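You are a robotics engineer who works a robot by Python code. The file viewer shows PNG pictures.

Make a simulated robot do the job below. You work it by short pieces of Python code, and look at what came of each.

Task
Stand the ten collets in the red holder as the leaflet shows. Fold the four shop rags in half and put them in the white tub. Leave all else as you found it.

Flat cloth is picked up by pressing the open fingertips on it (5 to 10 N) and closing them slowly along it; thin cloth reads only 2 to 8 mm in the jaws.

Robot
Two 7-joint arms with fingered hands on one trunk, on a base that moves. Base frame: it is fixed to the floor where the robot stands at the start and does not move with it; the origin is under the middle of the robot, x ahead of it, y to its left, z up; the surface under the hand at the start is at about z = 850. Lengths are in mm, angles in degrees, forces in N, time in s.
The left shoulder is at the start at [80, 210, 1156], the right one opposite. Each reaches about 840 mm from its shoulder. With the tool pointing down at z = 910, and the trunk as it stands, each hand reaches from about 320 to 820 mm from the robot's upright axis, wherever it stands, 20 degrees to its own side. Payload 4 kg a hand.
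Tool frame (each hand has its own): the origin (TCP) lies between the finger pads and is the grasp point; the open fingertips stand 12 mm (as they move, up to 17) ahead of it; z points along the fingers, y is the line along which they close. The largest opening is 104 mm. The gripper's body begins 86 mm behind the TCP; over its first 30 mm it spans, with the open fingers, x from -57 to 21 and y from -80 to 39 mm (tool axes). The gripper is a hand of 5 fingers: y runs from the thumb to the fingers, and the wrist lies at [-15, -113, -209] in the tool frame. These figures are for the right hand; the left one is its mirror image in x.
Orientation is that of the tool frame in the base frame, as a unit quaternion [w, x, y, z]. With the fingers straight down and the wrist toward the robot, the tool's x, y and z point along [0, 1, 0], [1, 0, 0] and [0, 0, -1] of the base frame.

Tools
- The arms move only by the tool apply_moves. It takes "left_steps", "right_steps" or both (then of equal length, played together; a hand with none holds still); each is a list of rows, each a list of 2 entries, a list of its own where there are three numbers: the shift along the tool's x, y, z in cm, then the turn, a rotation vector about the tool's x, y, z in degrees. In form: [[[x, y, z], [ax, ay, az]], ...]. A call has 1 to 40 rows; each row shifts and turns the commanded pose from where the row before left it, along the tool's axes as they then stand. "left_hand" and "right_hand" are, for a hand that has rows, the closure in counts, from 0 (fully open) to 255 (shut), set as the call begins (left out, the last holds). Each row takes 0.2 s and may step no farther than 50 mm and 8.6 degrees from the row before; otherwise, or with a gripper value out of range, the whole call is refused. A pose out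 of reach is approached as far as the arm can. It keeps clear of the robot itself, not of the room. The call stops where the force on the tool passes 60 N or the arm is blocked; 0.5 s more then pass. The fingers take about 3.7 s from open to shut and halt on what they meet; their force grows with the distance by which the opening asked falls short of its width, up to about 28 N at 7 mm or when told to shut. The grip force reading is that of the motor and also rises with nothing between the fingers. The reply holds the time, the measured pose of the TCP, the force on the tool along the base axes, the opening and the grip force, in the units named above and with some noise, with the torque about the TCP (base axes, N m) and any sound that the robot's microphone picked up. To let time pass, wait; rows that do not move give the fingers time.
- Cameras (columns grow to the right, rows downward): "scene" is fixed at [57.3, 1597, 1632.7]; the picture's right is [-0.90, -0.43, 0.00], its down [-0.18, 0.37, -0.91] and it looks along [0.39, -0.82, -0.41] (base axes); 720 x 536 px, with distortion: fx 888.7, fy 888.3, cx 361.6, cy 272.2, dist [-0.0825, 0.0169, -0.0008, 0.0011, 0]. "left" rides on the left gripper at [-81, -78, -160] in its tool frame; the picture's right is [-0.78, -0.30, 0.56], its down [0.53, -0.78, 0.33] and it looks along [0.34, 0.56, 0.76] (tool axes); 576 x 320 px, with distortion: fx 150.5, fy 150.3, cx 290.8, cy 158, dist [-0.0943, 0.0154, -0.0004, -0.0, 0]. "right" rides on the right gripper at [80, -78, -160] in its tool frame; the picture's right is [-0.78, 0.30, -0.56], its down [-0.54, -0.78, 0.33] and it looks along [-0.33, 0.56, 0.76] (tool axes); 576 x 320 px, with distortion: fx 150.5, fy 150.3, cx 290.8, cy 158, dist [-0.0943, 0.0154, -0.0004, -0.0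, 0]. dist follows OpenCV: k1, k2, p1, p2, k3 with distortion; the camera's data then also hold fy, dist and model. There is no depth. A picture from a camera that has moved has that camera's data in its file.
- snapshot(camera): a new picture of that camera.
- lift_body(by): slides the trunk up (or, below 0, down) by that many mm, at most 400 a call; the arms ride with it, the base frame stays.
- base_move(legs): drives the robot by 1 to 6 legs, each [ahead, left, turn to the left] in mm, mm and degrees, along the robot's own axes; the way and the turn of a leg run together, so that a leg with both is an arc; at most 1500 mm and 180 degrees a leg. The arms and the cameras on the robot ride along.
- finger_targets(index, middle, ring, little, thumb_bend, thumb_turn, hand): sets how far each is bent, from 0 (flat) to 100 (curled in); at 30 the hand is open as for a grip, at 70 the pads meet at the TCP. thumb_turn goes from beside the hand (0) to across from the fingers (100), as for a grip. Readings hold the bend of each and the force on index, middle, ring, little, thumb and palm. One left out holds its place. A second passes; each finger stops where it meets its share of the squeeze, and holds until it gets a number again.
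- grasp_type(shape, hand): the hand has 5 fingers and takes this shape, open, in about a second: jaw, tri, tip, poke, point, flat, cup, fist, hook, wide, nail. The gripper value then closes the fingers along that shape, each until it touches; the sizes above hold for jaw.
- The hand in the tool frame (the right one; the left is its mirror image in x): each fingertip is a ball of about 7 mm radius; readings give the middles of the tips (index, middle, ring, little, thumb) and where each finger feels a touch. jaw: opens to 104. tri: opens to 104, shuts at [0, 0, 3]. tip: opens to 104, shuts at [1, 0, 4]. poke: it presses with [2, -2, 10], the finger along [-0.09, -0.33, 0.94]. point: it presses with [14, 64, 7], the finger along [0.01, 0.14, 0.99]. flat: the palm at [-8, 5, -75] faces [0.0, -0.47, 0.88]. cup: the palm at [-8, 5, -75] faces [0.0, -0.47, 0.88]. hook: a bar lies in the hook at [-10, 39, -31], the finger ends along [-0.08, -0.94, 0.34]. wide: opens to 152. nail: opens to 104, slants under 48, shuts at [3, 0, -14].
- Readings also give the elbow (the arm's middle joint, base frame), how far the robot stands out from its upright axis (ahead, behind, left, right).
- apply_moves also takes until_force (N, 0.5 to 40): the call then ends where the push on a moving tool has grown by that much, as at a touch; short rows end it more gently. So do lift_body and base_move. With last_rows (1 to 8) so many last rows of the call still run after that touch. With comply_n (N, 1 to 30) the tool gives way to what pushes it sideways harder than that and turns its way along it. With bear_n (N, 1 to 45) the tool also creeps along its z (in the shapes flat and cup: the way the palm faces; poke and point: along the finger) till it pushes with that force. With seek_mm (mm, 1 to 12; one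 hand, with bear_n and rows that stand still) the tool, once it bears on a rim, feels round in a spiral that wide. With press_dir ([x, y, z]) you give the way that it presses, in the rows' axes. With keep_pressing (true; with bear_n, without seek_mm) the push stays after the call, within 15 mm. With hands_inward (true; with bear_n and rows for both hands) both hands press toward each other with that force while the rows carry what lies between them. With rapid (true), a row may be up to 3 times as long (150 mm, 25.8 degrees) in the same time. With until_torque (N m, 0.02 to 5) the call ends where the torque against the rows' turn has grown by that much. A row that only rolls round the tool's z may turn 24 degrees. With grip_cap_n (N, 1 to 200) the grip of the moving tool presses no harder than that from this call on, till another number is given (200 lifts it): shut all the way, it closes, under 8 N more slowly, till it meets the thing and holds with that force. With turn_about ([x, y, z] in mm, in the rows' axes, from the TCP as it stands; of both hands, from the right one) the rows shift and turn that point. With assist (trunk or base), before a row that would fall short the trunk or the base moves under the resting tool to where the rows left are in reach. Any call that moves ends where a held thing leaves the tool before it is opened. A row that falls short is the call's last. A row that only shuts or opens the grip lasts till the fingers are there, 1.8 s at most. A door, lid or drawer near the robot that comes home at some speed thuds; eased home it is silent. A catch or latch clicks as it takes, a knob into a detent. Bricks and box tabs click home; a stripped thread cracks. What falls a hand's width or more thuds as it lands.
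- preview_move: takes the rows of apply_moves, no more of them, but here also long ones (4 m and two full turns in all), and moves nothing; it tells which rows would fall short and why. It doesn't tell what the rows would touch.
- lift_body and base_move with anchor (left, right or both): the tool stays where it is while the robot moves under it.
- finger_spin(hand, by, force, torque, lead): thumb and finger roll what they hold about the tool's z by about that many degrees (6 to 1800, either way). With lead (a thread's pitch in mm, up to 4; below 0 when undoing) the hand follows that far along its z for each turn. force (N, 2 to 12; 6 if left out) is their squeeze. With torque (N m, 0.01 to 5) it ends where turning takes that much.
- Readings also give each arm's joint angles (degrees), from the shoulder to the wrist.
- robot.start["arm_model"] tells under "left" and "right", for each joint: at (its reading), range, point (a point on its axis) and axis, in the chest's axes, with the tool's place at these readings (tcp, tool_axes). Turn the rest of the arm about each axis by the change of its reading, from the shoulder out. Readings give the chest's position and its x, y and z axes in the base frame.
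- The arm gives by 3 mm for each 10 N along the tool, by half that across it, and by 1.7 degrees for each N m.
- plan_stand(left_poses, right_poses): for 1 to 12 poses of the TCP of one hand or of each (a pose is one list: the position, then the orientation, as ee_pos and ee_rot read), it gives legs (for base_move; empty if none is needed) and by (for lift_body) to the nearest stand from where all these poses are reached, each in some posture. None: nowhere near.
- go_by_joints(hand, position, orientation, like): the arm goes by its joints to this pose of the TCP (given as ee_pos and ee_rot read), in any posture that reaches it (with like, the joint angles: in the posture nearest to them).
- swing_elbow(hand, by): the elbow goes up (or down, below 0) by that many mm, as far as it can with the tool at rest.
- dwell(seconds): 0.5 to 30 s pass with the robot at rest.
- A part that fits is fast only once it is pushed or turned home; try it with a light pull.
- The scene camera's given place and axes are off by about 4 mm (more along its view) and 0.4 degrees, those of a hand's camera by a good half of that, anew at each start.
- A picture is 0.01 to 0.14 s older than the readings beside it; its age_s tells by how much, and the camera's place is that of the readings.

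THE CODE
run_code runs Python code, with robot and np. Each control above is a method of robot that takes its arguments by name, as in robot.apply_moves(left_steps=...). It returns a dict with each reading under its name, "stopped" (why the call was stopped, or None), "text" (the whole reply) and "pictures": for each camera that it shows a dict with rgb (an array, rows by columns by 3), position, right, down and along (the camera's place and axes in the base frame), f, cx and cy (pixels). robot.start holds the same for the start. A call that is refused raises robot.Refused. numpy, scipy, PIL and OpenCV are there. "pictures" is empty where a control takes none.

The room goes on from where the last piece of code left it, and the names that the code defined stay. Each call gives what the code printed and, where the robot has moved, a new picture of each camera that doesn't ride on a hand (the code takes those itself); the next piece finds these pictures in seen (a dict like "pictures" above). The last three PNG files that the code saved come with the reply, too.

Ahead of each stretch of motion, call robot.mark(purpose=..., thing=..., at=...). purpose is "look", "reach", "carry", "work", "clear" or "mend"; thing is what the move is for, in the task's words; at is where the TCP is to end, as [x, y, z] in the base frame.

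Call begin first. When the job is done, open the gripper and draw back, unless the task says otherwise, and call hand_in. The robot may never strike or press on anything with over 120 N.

Request:
begin()

```text
The code runs in /workdir/runs/start0.
t: 0.0
left_ee_pos: [417.5, 362.1, 1072.1]
left_ee_rot: [0.0, 0.708, 0.706, -0.001]
left_force: [0.0, 0.0, 0.0]
left_moment: [0.0, 0.0, 0.0]
left_finger_gap: 103.7
left_finger_force: 0.1
left_shape: jaw
left_bend: [30.0, 30.0, 30.0, 30.0, 30.0, 97.0]
left_finger forces: [0.1, 0.1, 0.0, 0.0, 0.0, 0.0]
left_fingertips: [[-6.3, 58.8, 3.2], [11.3, 58.8, 3.4], [27.4, 59.9, 0.4], [43.6, 57.5, -18.7], [0.1, -58.9, 2.1]]
left_joint angles: [80.8, 79.0, -49.8, 111.6, 77.5, -97.3, 21.1]
left_elbow: [112.0, 501.0, 1086.0]
right_ee_pos: [499.9, -72.5, 1069.9]
right_ee_rot: [0.0, 0.707, 0.707, -0.001]
right_force: [0.0, 0.0, 0.0]
right_moment: [0.0, 0.0, 0.0]
right_finger_gap: 103.7
right_finger_force: 0.0
right_shape: jaw
right_bend: [30.0, 30.0, 30.0, 30.0, 30.0, 97.0]
right_finger forces: [0.0, 0.1, 0.0, 0.0, 0.0, 0.1]
right_fingertips: [[6.6, 57.8, 2.5], [-11.0, 59.1, 4.3], [-27.6, 58.0, 0.2], [-42.6, 57.1, -18.6], [0.0, -58.9, 2.2]]
right_joint angles: [-61.8, 79.1, 51.3, 101.2, -65.3, -97.2, -25.6]
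right_elbow: [204.0, 55.0, 1087.0]
trunk travel left (down, up): [-531.0, 309.0]
robot x, y, heading: [4.4, -0.9, 0.2]
stands out: [580.0, 270.0, 570.0, 300.0]
chest position: [2.4, 2.0, 1156.1]
chest axes: [[1.0, 0.0, -0.0021], [0.0, 1.0, -0.0017], [0.0021, 0.0017, 1.0]]
at 0 s; pictures: scene
```

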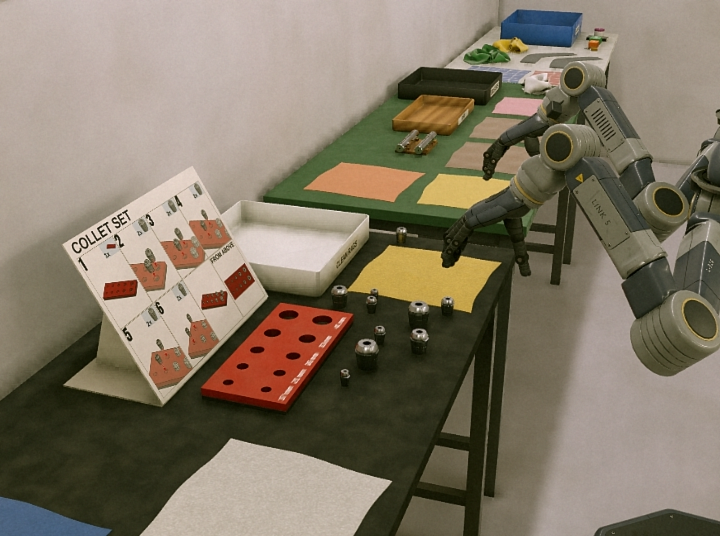

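```python
import numpy as np, cv2
from PIL import Image
print(robot.start.keys())
print(robot.start['arm_model'])
sc=robot.start['pictures']['scene']
print({k:v for k,v in sc.items() if k!='rgb'})
def save(name,rgb,s=1,box=None):
    im=Image.fromarray(rgb)
    if box: im=im.crop(box)
    if s!=1: im=im.resize((int(im.width*s),int(im.height*s)),Image.LANCZOS)
    im.save(name)
L=robot.snapshot(camera='left'); R=robot.snapshot(camera='right')
print(L.keys())
l=L['pictures']['left']; r=R['pictures']['right']
print({k:v for k,v in l.items() if k!='rgb'})
save('s.png',sc['rgb'],2.4)
save('l.png',l['rgb'],2.5); save('r.png',r['rgb'],2.5)
```

```text
dict_keys(['stopped', 'text', 't', 'left_ee_pos', 'left_ee_rot', 'left_force', 'left_moment', 'left_finger_gap', 'left_finger_force', 'left_shape', 'left_bend', 'left_finger forces', 'left_fingertips', 'left_joint angles', 'left_elbow', 'right_ee_pos', 'right_ee_rot', 'right_force', 'right_moment', 'right_finger_gap', 'right_finger_force', 'right_shape', 'right_bend', 'right_finger forces', 'right_fingertips', 'right_joint angles', 'right_elbow', 'trunk travel left (down, up)', 'robot x, y, heading', 'stands out', 'chest position', 'chest axes', 'pictures', 'arm_model'])
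{'left': {'at': [80.76, 79.0, -49.83, 111.62, 77.45, -97.32, 21.09], 'range': [[-107.0, 107.0], [-66.0, 124.0], [-147.0, 147.0], [2.0, 147.0], [-164.0, 164.0], [-115.0, 115.0], [-172.0, 172.0]], 'point': [[77.4, 207.9, 70.6], [77.6, 208.0, 0.6], [91.8, 295.2, -16.4], [109.5, 498.8, -68.7], [164.3, 446.3, -6.5], [298.9, 373.0, 128.0], [341.2, 373.1, 72.3]], 'axis': [[-0.0021, -0.0017, 1.0], [0.987, -0.1606, 0.0018], [-0.158, -0.9692, 0.1888], [0.6149, -0.2462, -0.7492], [-0.6601, 0.3593, -0.6597], [-0.2877, -0.9322, -0.2198], [-0.6041, -0.0014, 0.7969]], 'slides': [False, False, False, False, False, False, False], 'tcp': [413.0, 358.4, -80.9], 'tool_axes': [[0.0011, 1.0, 0.0026], [1.0, -0.0011, 0.0029], [0.0029, 0.0026, -1.0]]}, 'right': {'at': [-61.81, 79.1, 51.34, 101.24, -65.3, -97.18, -25.6], 'range': [[-107.0, 107.0], [-66.0, 124.0], [-147.0, 147.0], [2.0, 147.0], [-164.0, 164.0], [-115.0, 115.0], [-172.0, 172.0]], 'point': [[77.4, -212.1, 69.9], [77.6, -212.0, -0.1], [119.4, -134.1, -16.9], [202.0, 53.0, -68.4], [251.3, -4.1, -5.7], [381.4, -91.7, 124.6], [423.7, -91.6, 68.9]], 'axis': [[0.0021, 0.0017, -1.0], [0.8814, -0.4724, 0.001], [0.4643, 0.8658, -0.1866], [0.4825, -0.4239, -0.7665], [0.638, -0.4295, 0.6391], [-0.3436, -0.9016, -0.2628], [0.604, 0.0022, -0.797]], 'slides': [False, False, False, False, False, False, False], 'tcp': [495.5, -76.2, -84.2], 'tool_axes': [[-0.0009, 1.0, 0.002], [1.0, 0.0009, 0.0027], [0.0027, 0.002, -1.0]]}}
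{'position': array([  57.3, 1597. , 1632.7]), 'right': array([-0.9049, -0.4256,  0.    ]), 'down': array([-0.1752,  0.3725, -0.9113]), 'along': array([ 0.3879, -0.8247, -0.4116]), 'f': 888.7, 'cx': 361.6, 'cy': 272.2, 'fy': 888.3, 'dist': array([-0.0825,  0.0169, -0.0008,  0.0011,  0.    ]), 'model': 'radial', 'age_s': 0.045}
dict_keys(['stopped', 'text', 'taken', 'pictures'])
{'position': array([ 340.3,  282. , 1232. ]), 'right': array([-0.2976, -0.7763, -0.5557]), 'down': array([-0.7761,  0.5357, -0.3327]), 'along': array([ 0.556 ,  0.3322, -0.7619]), 'f': 150.5, 'cx': 290.8, 'cy': 158.0, 'fy': 150.3, 'dist': array([-0.0943,  0.0154, -0.0004, -0.    ,  0.    ]), 'model': 'radial', 'age_s': 0.022}
at 0 s; pictures: s.png, l.png, r.png
```

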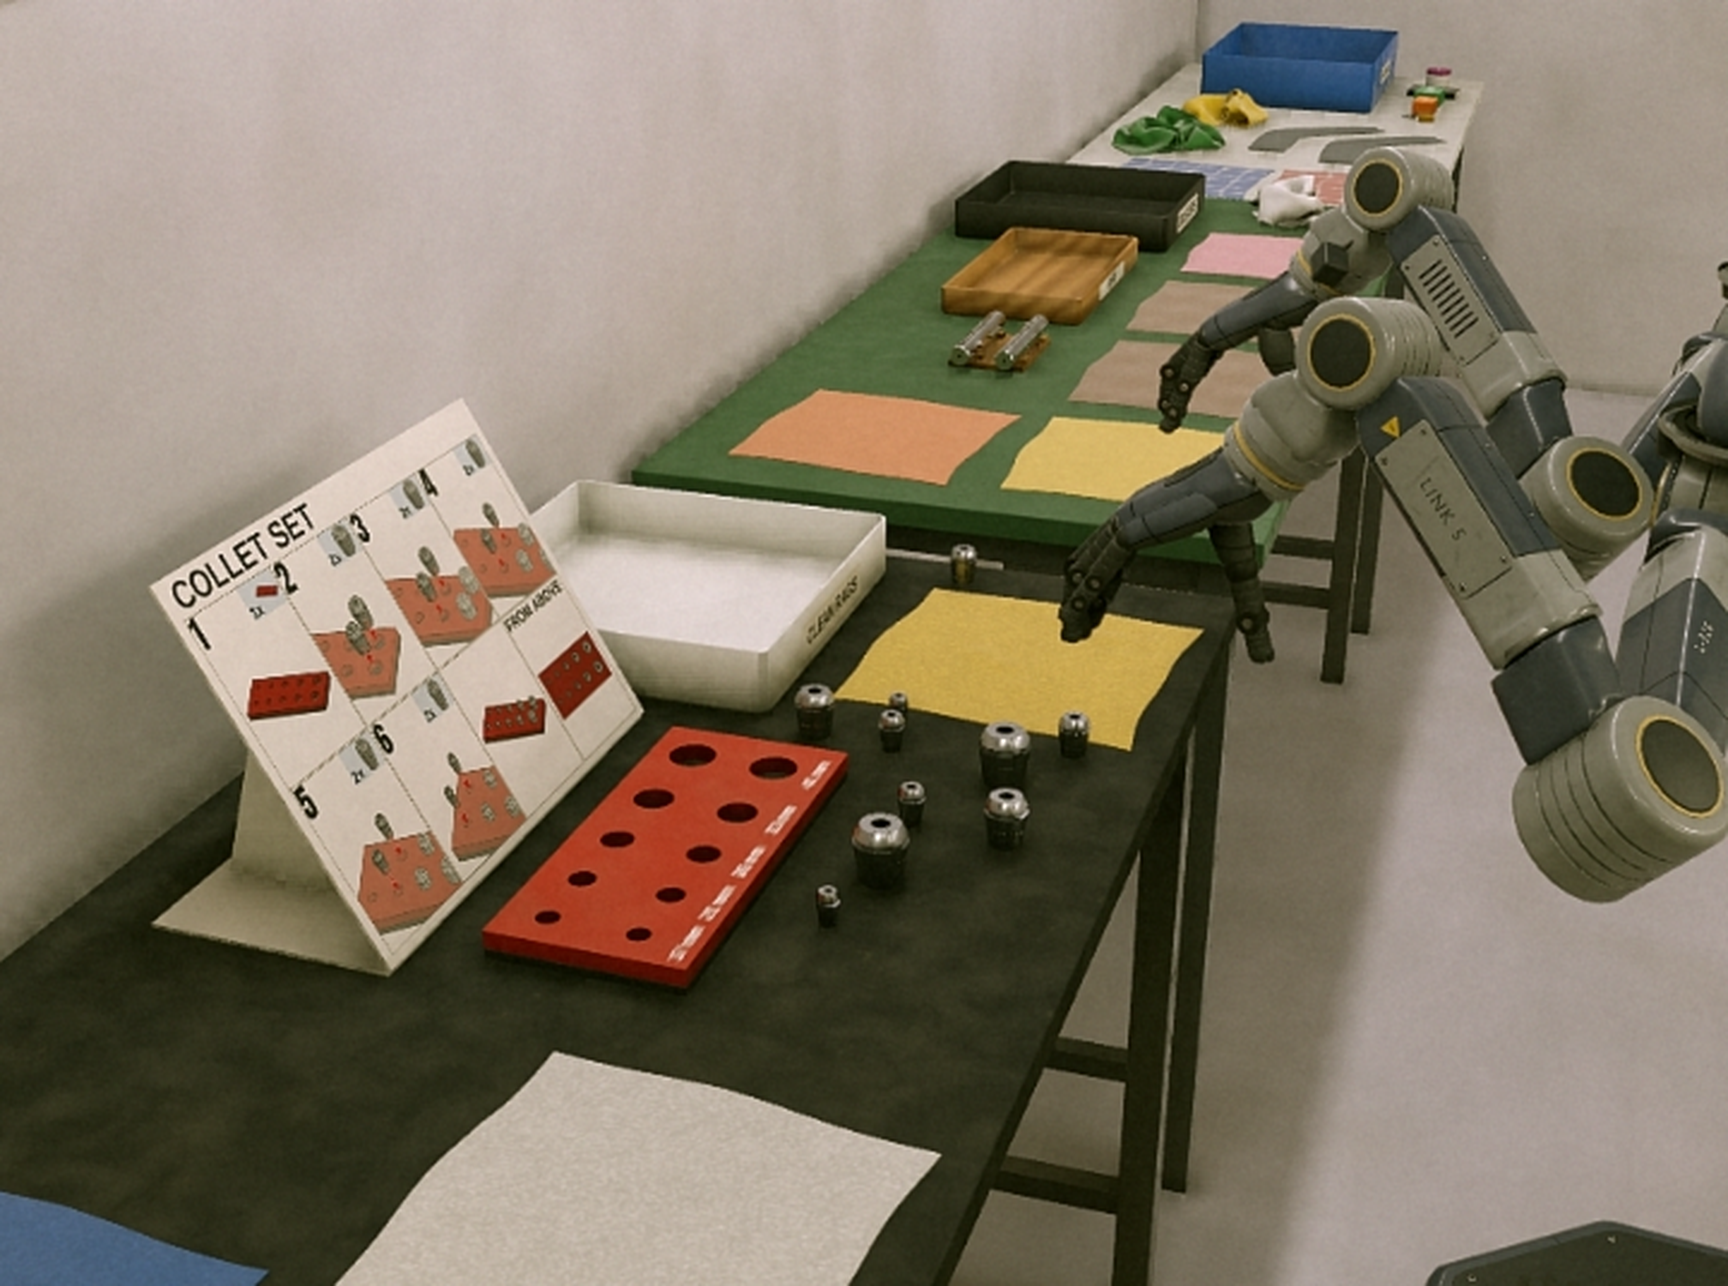

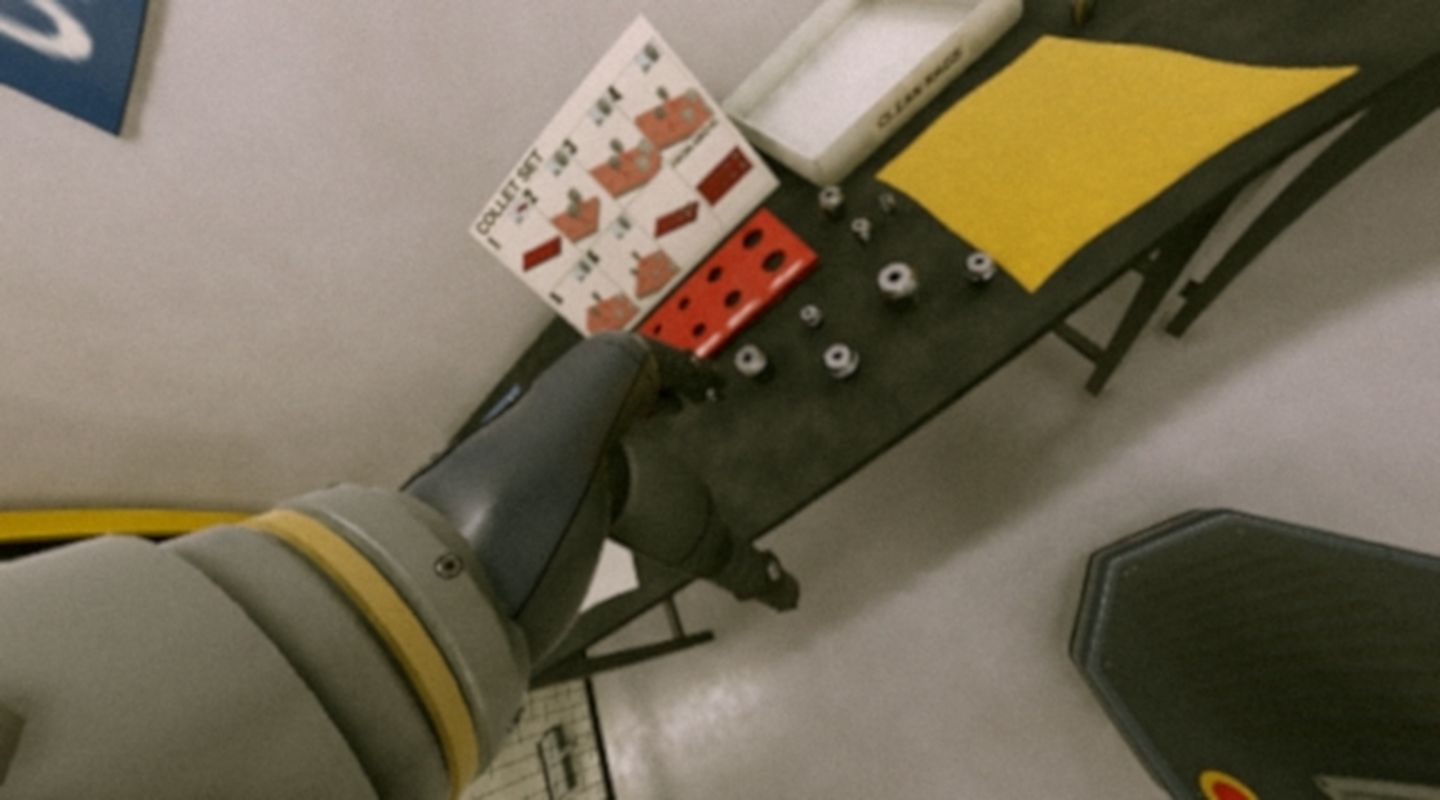

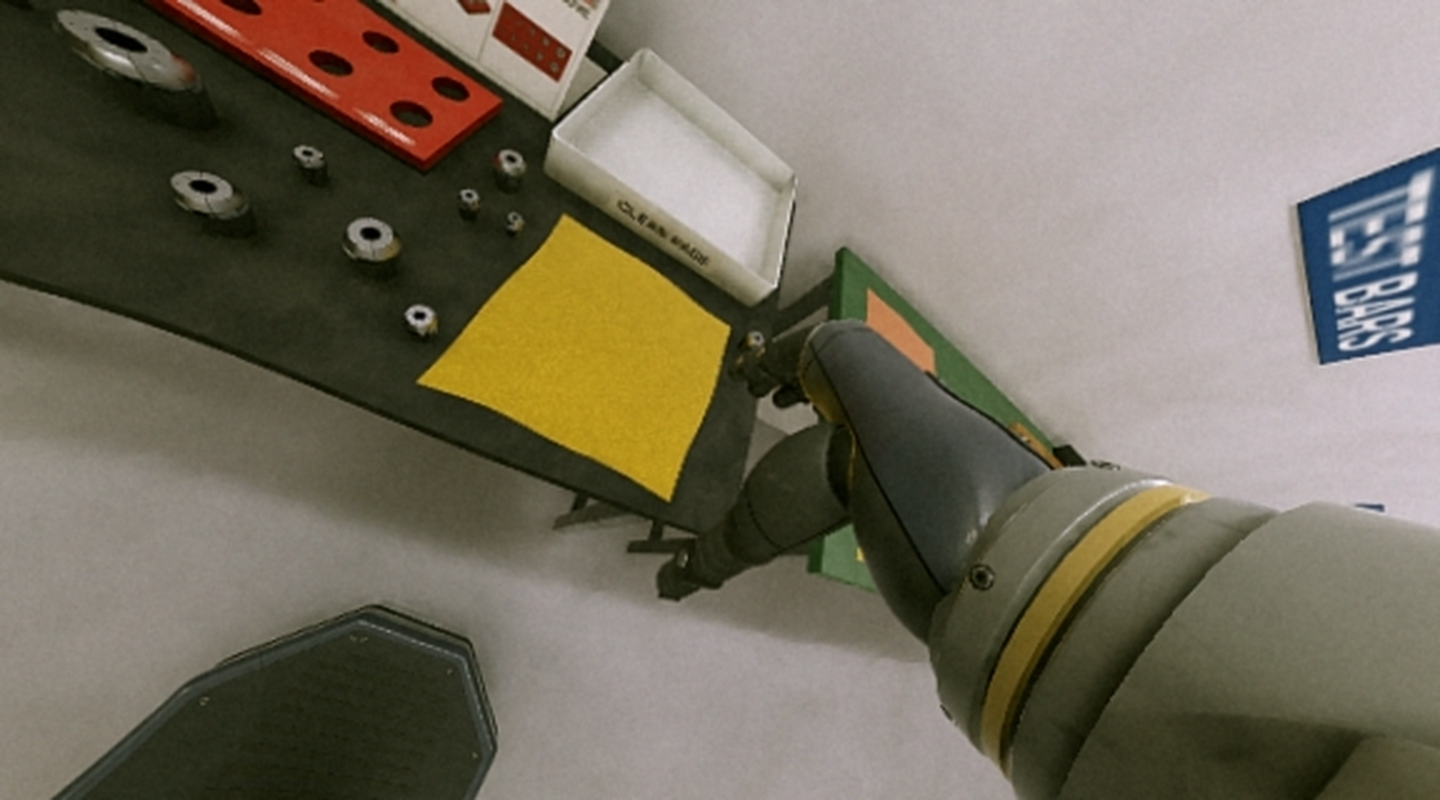

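```python
def avg(cam,n=10):
    ps=[robot.snapshot(camera=cam)['pictures'][cam] for i in range(n)]
    p=dict(ps[-1]); p['rgb']=np.clip(np.mean([q['rgb'].astype(float) for q in ps],0)+.5,0,255).astype(np.uint8)
    return p
S0=avg('scene',16); L0=avg('left',10); R0=avg('right',10)
save('a.png',S0['rgb'],6,(55,155,285,415))
save('b.png',S0['rgb'],5,(190,215,510,425))
print(robot.dwell.__doc__ if hasattr(robot,'dwell') else '')
```

```text
None
at 0 s; pictures: a.png, b.png
```

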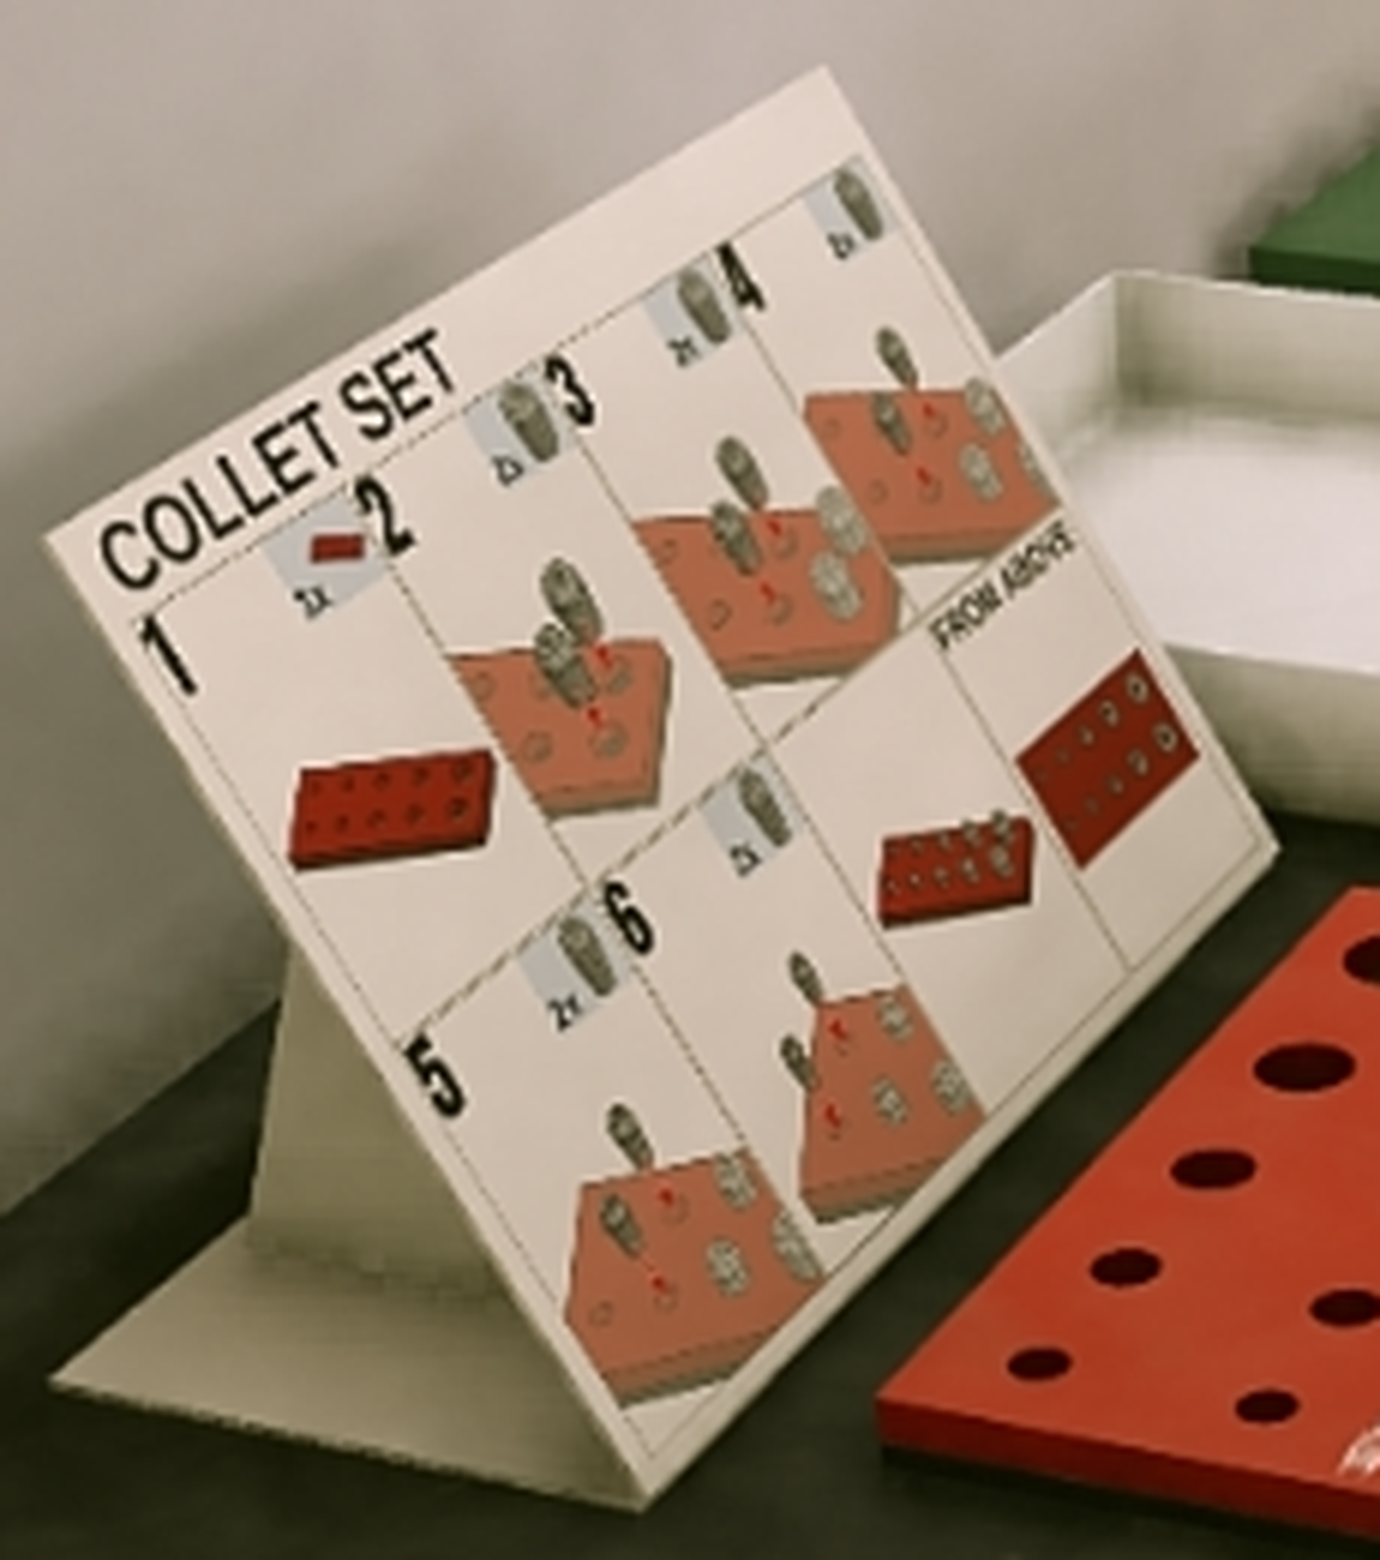

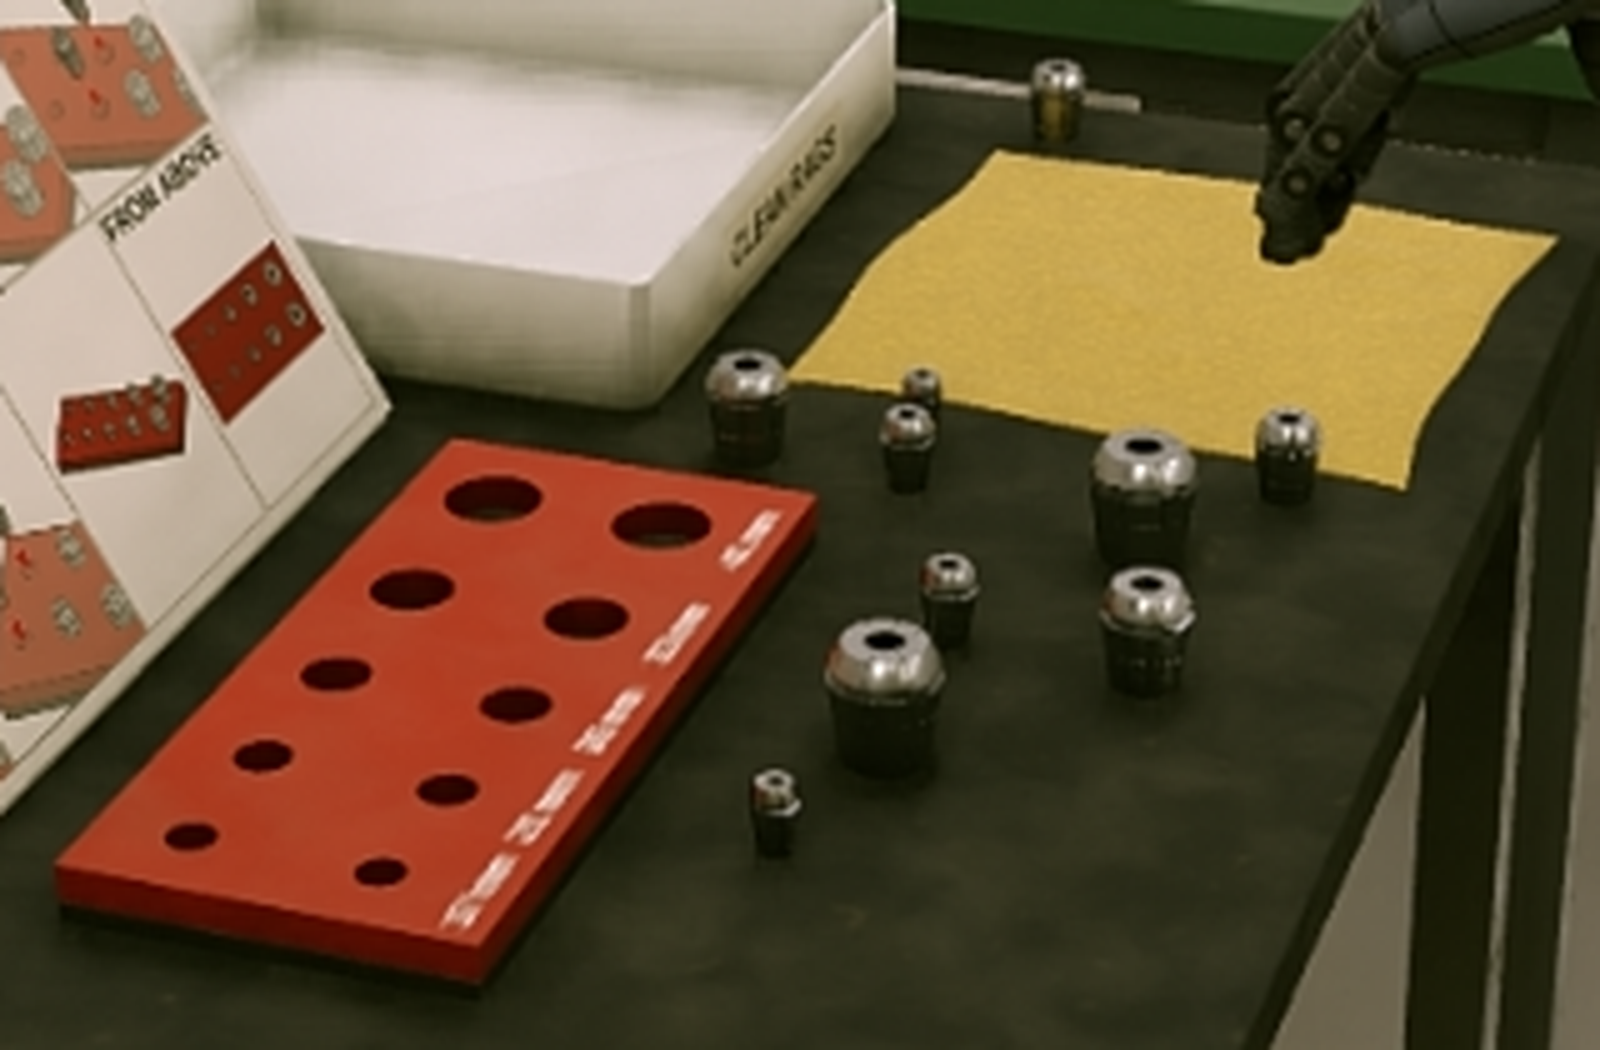

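```python
def Kd(p): return np.array([[p['f'],0,p['cx']],[0,p['fy'],p['cy']],[0,0,1.]]),np.array(p['dist'],float)
def Rm(p):
    R=np.array([p['right'],p['down'],p['along']],float)
    u,s,vt=np.linalg.svd(R); return u@vt
def proj(p,X):
    X=np.atleast_2d(np.asarray(X,float)); c=(X-p['position'])@Rm(p).T
    x=c[:,0]/c[:,2]; y=c[:,1]/c[:,2]; k1,k2,p1,p2,k3=p['dist']; r2=x*x+y*y
    f=1+k1*r2+k2*r2*r2
    xd=x*f+2*p1*x*y+p2*(r2+2*x*x); yd=y*f+p1*(r2+2*y*y)+2*p2*x*y
    uv=np.stack([p['f']*xd+p['cx'],p['fy']*yd+p['cy']],1); uv[c[:,2]<=1]=-1e4
    return uv
def ray(p,uv):
    uv=np.atleast_2d(np.asarray(uv,float)); xd=(uv[:,0]-p['cx'])/p['f']; yd=(uv[:,1]-p['cy'])/p['fy']
    k1,k2,p1,p2,k3=p['dist']; x=xd.copy(); y=yd.copy()
    for i in range(200):
        r2=x*x+y*y; f=1+k1*r2+k2*r2*r2
        x=0.5*x+0.5*(xd-2*p1*x*y-p2*(r2+2*x*x))/f; y=0.5*y+0.5*(yd-p1*(r2+2*y*y)-2*p2*x*y)/f
    d=np.stack([x,y,np.ones_like(x)],1)@Rm(p); return d/np.linalg.norm(d,axis=1,keepdims=True)
def onz(p,uv,z):
    d=ray(p,uv); t=(z-p['position'][2])/d[:,2]; return p['position']+d*t[:,None]
def tri(obs):
    A=np.zeros((3,3)); b=np.zeros(3)
    for p,uv in obs:
        d=ray(p,uv)[0]; M=np.eye(3)-np.outer(d,d); A+=M; b+=M@p['position']
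    X=np.linalg.solve(A,b)
    return X,[np.round(proj(p,X)[0]-uv,1) for p,uv in obs]
def ortho(p,z,x0,x1,y0,y1,s=1.0,grid=50):
    # up = +x, left = +y
    W=int((y1-y0)*s); H=int((x1-x0)*s)
    yy=y1-(np.arange(W)+.5)/s; xx=x1-(np.arange(H)+.5)/s
    Y,X=np.meshgrid(yy,xx); P=np.stack([X.ravel(),Y.ravel(),np.full(X.size,z)],1)
    uv=proj(p,P).astype(np.float32).reshape(H,W,2)
    im=cv2.remap(p['rgb'],uv[...,0],uv[...,1],cv2.INTER_CUBIC)
    im=np.ascontiguousarray(im)
    if grid:
        ov=im.copy()
        for x in np.arange(np.ceil(x0/grid)*grid,x1,grid):
            v=int((x1-x)*s); cv2.line(ov,(0,v),(W,v),(0,255,255),1); cv2.putText(im,str(int(x)),(2,v-2),0,0.45,(0,255,255),1);cv2.putText(ov,str(int(x)),(2,v-2),0,0.45,(0,255,255),1)
        for y in np.arange(np.ceil(y0/grid)*grid,y1,grid):
            u=int((y1-y)*s); cv2.line(ov,(u,0),(u,H),(0,255,255),1); cv2.putText(im,str(int(y)),(u+2,12),0,0.45,(0,255,255),1);cv2.putText(ov,str(int(y)),(u+2,12),0,0.45,(0,255,255),1)
        im=cv2.addWeighted(im,.72,ov,.28,0)
    return im
save('a.png',ortho(S0,850,250,1150,-450,1250,1.0,100))
save('b.png',np.vstack([ortho(L0,850,300,1100,-450,1250,1.0,100),ortho(R0,850,300,1100,-450,1250,1.0,100)]))
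src=np.float32([[45,540],[825,66],[1278,850],[642,1510]])/6+np.float32([55,155])-.5
H=cv2.getPerspectiveTransform(src,np.float32([[0,0],[1500,0],[1500,1050],[0,1050]]))
save('c.png',cv2.warpPerspective(S0['rgb'],H,(1500,1050),flags=cv2.INTER_CUBIC))
```

```text
at 0 s; pictures: a.png, b.png, c.png
```

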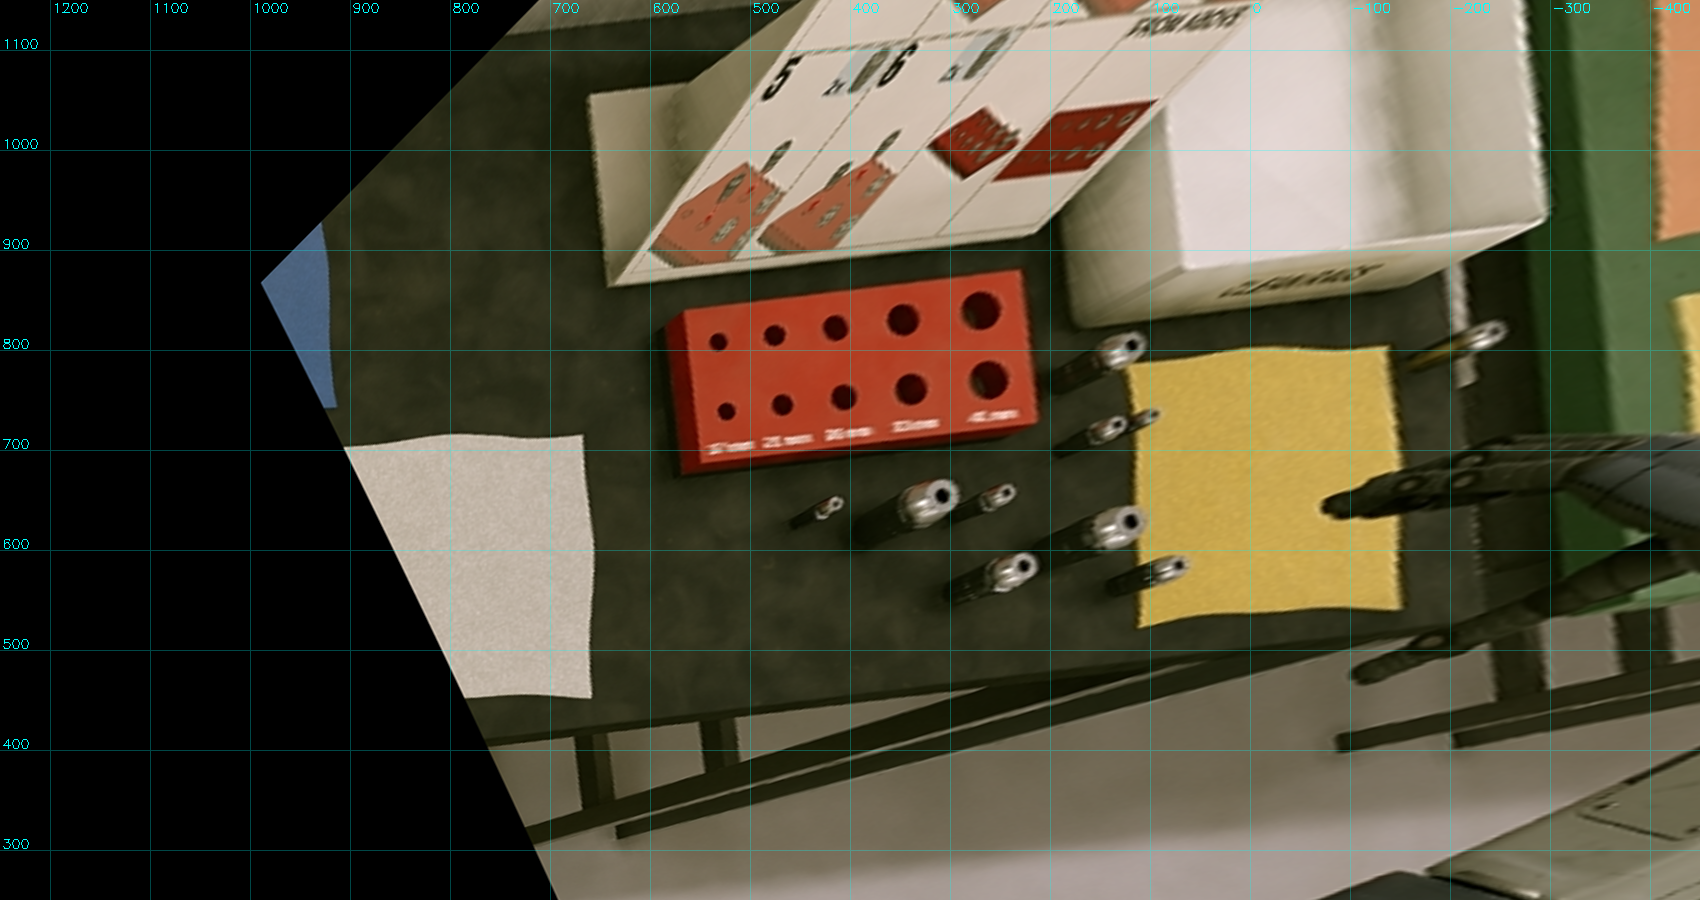

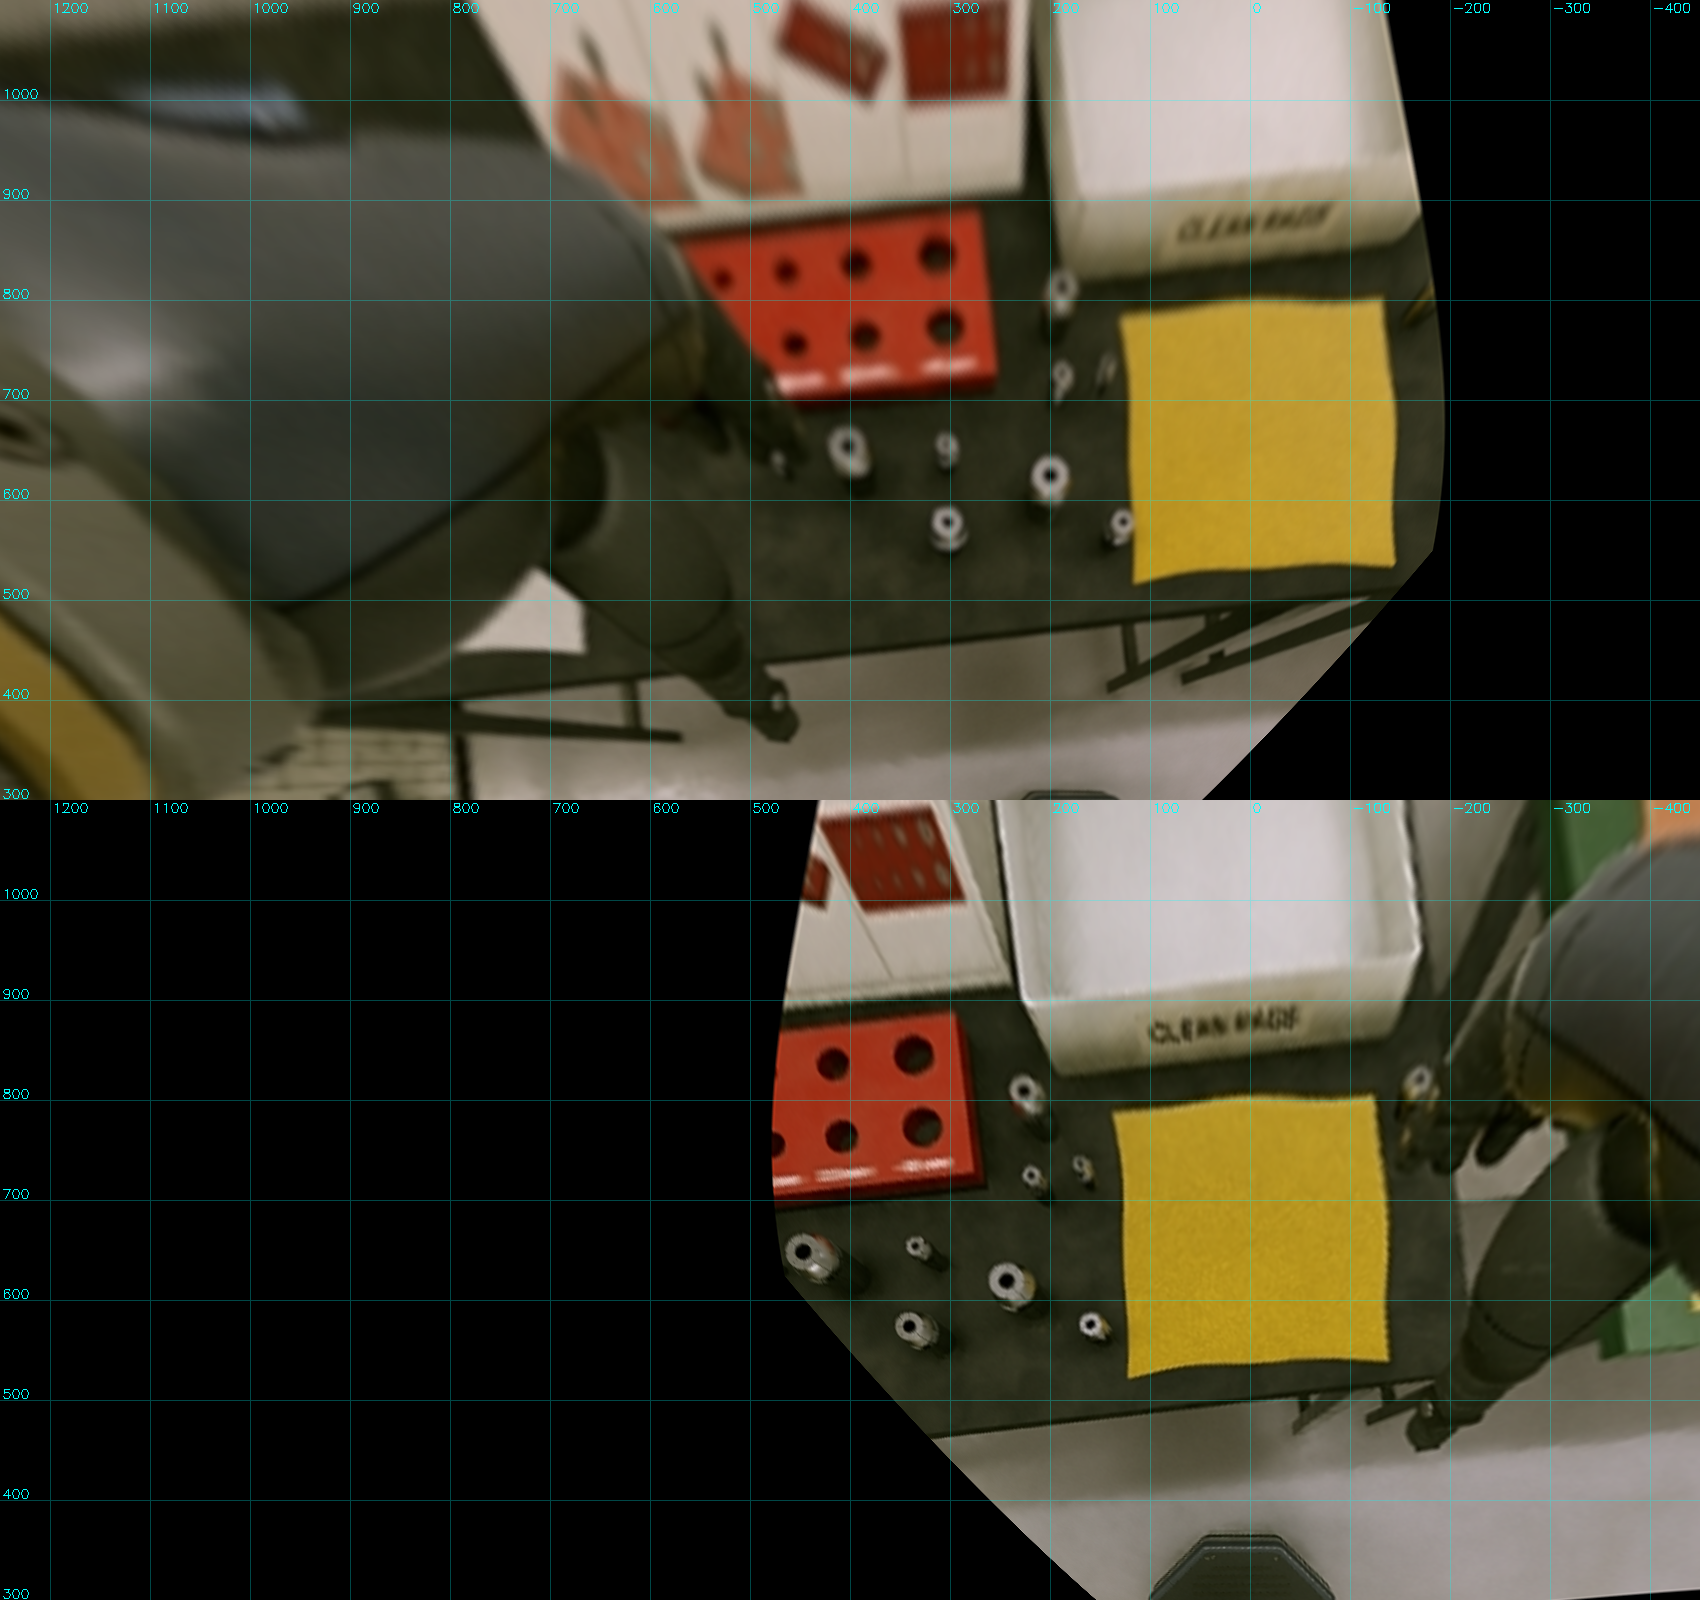

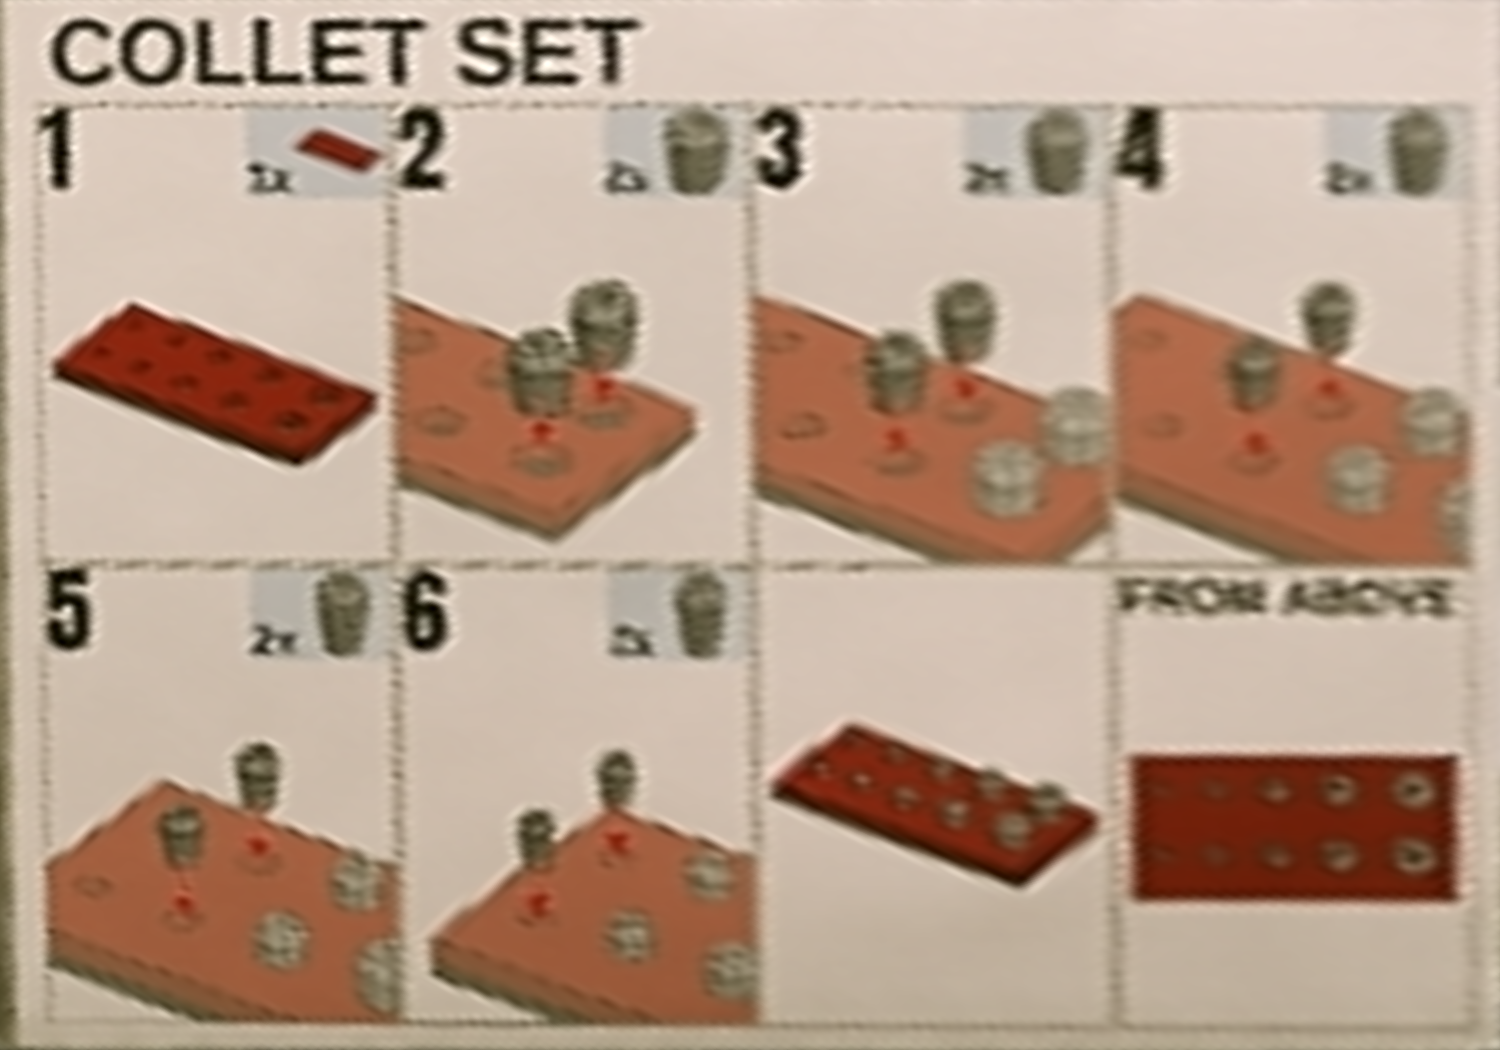

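```python
# rough bore centres: from ortho views (z=850 plane coordinates) -> pixels
def o2p(p,u,v,x1,y1,z=850): return proj(p,[[x1-v,y1-u,z]])[0]
rough={'A':((942,495),(848,446),(803,451)),'B':((1130,521),(1050,475),(1006,481)),'C':((1023,566),(948,522),(909,527)),
'D':((1132,346),(1063,286),(1023,290)),'E':((1179,564),(1123,522),(1090,524)),'F':((1494,329),None,(1420,278)),
'G':((1007,492),(947,445),(916,446)),'H':((1117,424),(1063,373),(1031,375)),'I':((835,503),None,None),'J':((1153,413),None,(1080,365))}
def bore(p,uv,r):
    # centroid of the dark spot in the bright top
    g=cv2.cvtColor(p['rgb'],cv2.COLOR_RGB2GRAY).astype(np.float32); s=8
    pat=cv2.getRectSubPix(g,(15,15),(float(uv[0]),float(uv[1])))
    big=cv2.resize(pat,None,fx=s,fy=s,interpolation=cv2.INTER_CUBIC)
    d=cv2.GaussianBlur(big,(0,0),r*s*0.6)-cv2.GaussianBlur(big,(0,0),r*s*1.0)
    yy,xx=np.mgrid[:15*s,:15*s]; c=(15*s-1)/2
    d[(xx-c)**2+(yy-c)**2>(1.8*s)**2]=1e9
    j,i=np.unravel_index(d.argmin(),d.shape)
    return np.array(uv)+np.array([i-c,j-c])/s
obs0={}
for k,(a,b,c) in rough.items():
    o=[('S',S0,bore(S0,o2p(S0,*a,1150,1250),1.6))]
    if b: o.append(('L',L0,bore(L0,o2p(L0,*b,1100,1250),1.3)))
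    if c: o.append(('R',R0,bore(R0,o2p(R0,*c,1100,1250),1.3)))
    obs0[k]=o
    if len(o)>1:
        X,res=tri([(p,uv) for _,p,uv in o]); print(k,X.round(1),res)
    else: print(k,onz(S0,o[0][2],877.5))
def holes(p,z,guess):
    # sub-pixel centres/diameters of dark holes in the red top, in a rectified view
    out={}
    for k,(x,y,r) in guess.items():
        h=r+9; s=5
        im=ortho(p,z,x-h,x+h,y-h,y+h,s,0).astype(float)
        red=im[...,0]; hi=np.median(np.r_[red[0],red[-1],red[:,0],red[:,-1]])
        m=(red<hi*0.62).astype(np.uint8)
        n,lab,st,ce=cv2.connectedComponentsWithStats(m); l=lab[lab.shape[0]//2,lab.shape[1]//2]
        if l==0: continue
        t=st[l]
        if t[0]==0 or t[1]==0 or t[0]+t[2]>=m.shape[1] or t[1]+t[3]>=m.shape[0]: continue
        cx=x+h-(ce[l][1]+.5)/s; cy=y+h-(ce[l][0]+.5)/s
        out[k]=(proj(p,[[cx,cy,z]])[0],np.array([cx,cy]),2*np.sqrt(t[4]/np.pi)/s)
    return out
hs={'f41':(988,380,19),'b41':(980,310,19),'f33':(911,389,15),'b33':(903,319,15),'f26':(843,397,13),'b26':(835,328,13),'f21':(782,404,11),'b21':(774,335,11),'f17':(726,411,9),'b17':(718,341,9)}
HG={}
for k,(u,v,r) in hs.items():
    X=onz(S0,o2p(S0,u,v,1150,1250),868)[0]; HG[k]=(X[0],X[1],r)
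hS=holes(S0,868,HG); hL=holes(L0,868,HG); hR=holes(R0,868,HG)
for k in HG:
    o=[(n,p,h[k][0]) for n,p,h in (('S',S0,hS),('L',L0,hL),('R',R0,hR)) if k in h]
    obs0[k]=o
    print(k,[(n,h[k][1].round(1),round(h[k][2],1)) for n,h in (('S',hS),('L',hL),('R',hR)) if k in h], tri([(p,uv) for _,p,uv in o])[0].round(1) if len(o)>1 else '')
save('a.png',np.vstack([ortho(L0,150,-400,700,-600,1100,.8,100),ortho(R0,150,-400,700,-600,1100,.8,100)]))
save('b.png',ortho(S0,0,-400,1200,-1000,1000,.8,100))
```

```text
A [617.1 388.6 897.6] [array([1.1, 0.7]), array([-0.7, -0.4]), array([1.5, 0.9])]
B [591.  212.9 900. ] [array([1.3, 0.1]), array([-1.7, -0.3]), array([0.8, 1.1])]
C [553.6 301.9 893.8] [array([ 0.3, -0.2]), array([-1.2, -0.5]), array([0.5, 1.9])]
D [762.4 199.2 893. ] [array([ 0.3, -0. ]), array([-0.7, -0.3]), array([0.1, 0.8])]
E [558.  143.1 887.3] [array([ 0.7, -0.1]), array([-1.5, -0.5]), array([0.1, 1.2])]
F [ 779.  -150.9  889.8] [array([0. , 0.1]), array([ 0., -0.])]
G [630.2 302.9 884.5] [array([ 0.2, -0.1]), array([-0.7, -0.4]), array([0.1, 1.2])]
H [694.6 197.3 884.6] [array([0.5, 0.2]), array([-1. , -0.5]), array([0., 1.])]
I [[625.1515219  455.77227881 877.5       ]]
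J [708.9 155.6 882. ] [array([-0.2, -0.2]), array([-0.1,  0.2])]
f41 [('S', array([753.3, 291.8]), np.float64(37.0))] 
b41 [('S', array([821.1, 299.7]), np.float64(37.3)), ('L', array([821.2, 311.7]), np.float64(33.2))] [814.  311.2 874.2]
f33 [('S', array([744.2, 367.9]), np.float64(30.4))] 
b33 [('S', array([812.1, 375.6]), np.float64(30.6))] 
f26 [('S', array([736.4, 433.4]), np.float64(24.6))] 
b26 [('S', array([804.2, 441.6]), np.float64(24.2))] 
f21 [('S', array([729.1, 493.5]), np.float64(20.2))] 
b21 [('S', array([797. , 501.1]), np.float64(20.2))] 
f17 [('S', array([722.7, 548.1]), np.float64(16.8))] 
b17 [('S', array([790.5, 556. ]), np.float64(17.2))]
at 0 s; pictures: a.png, b.png
```

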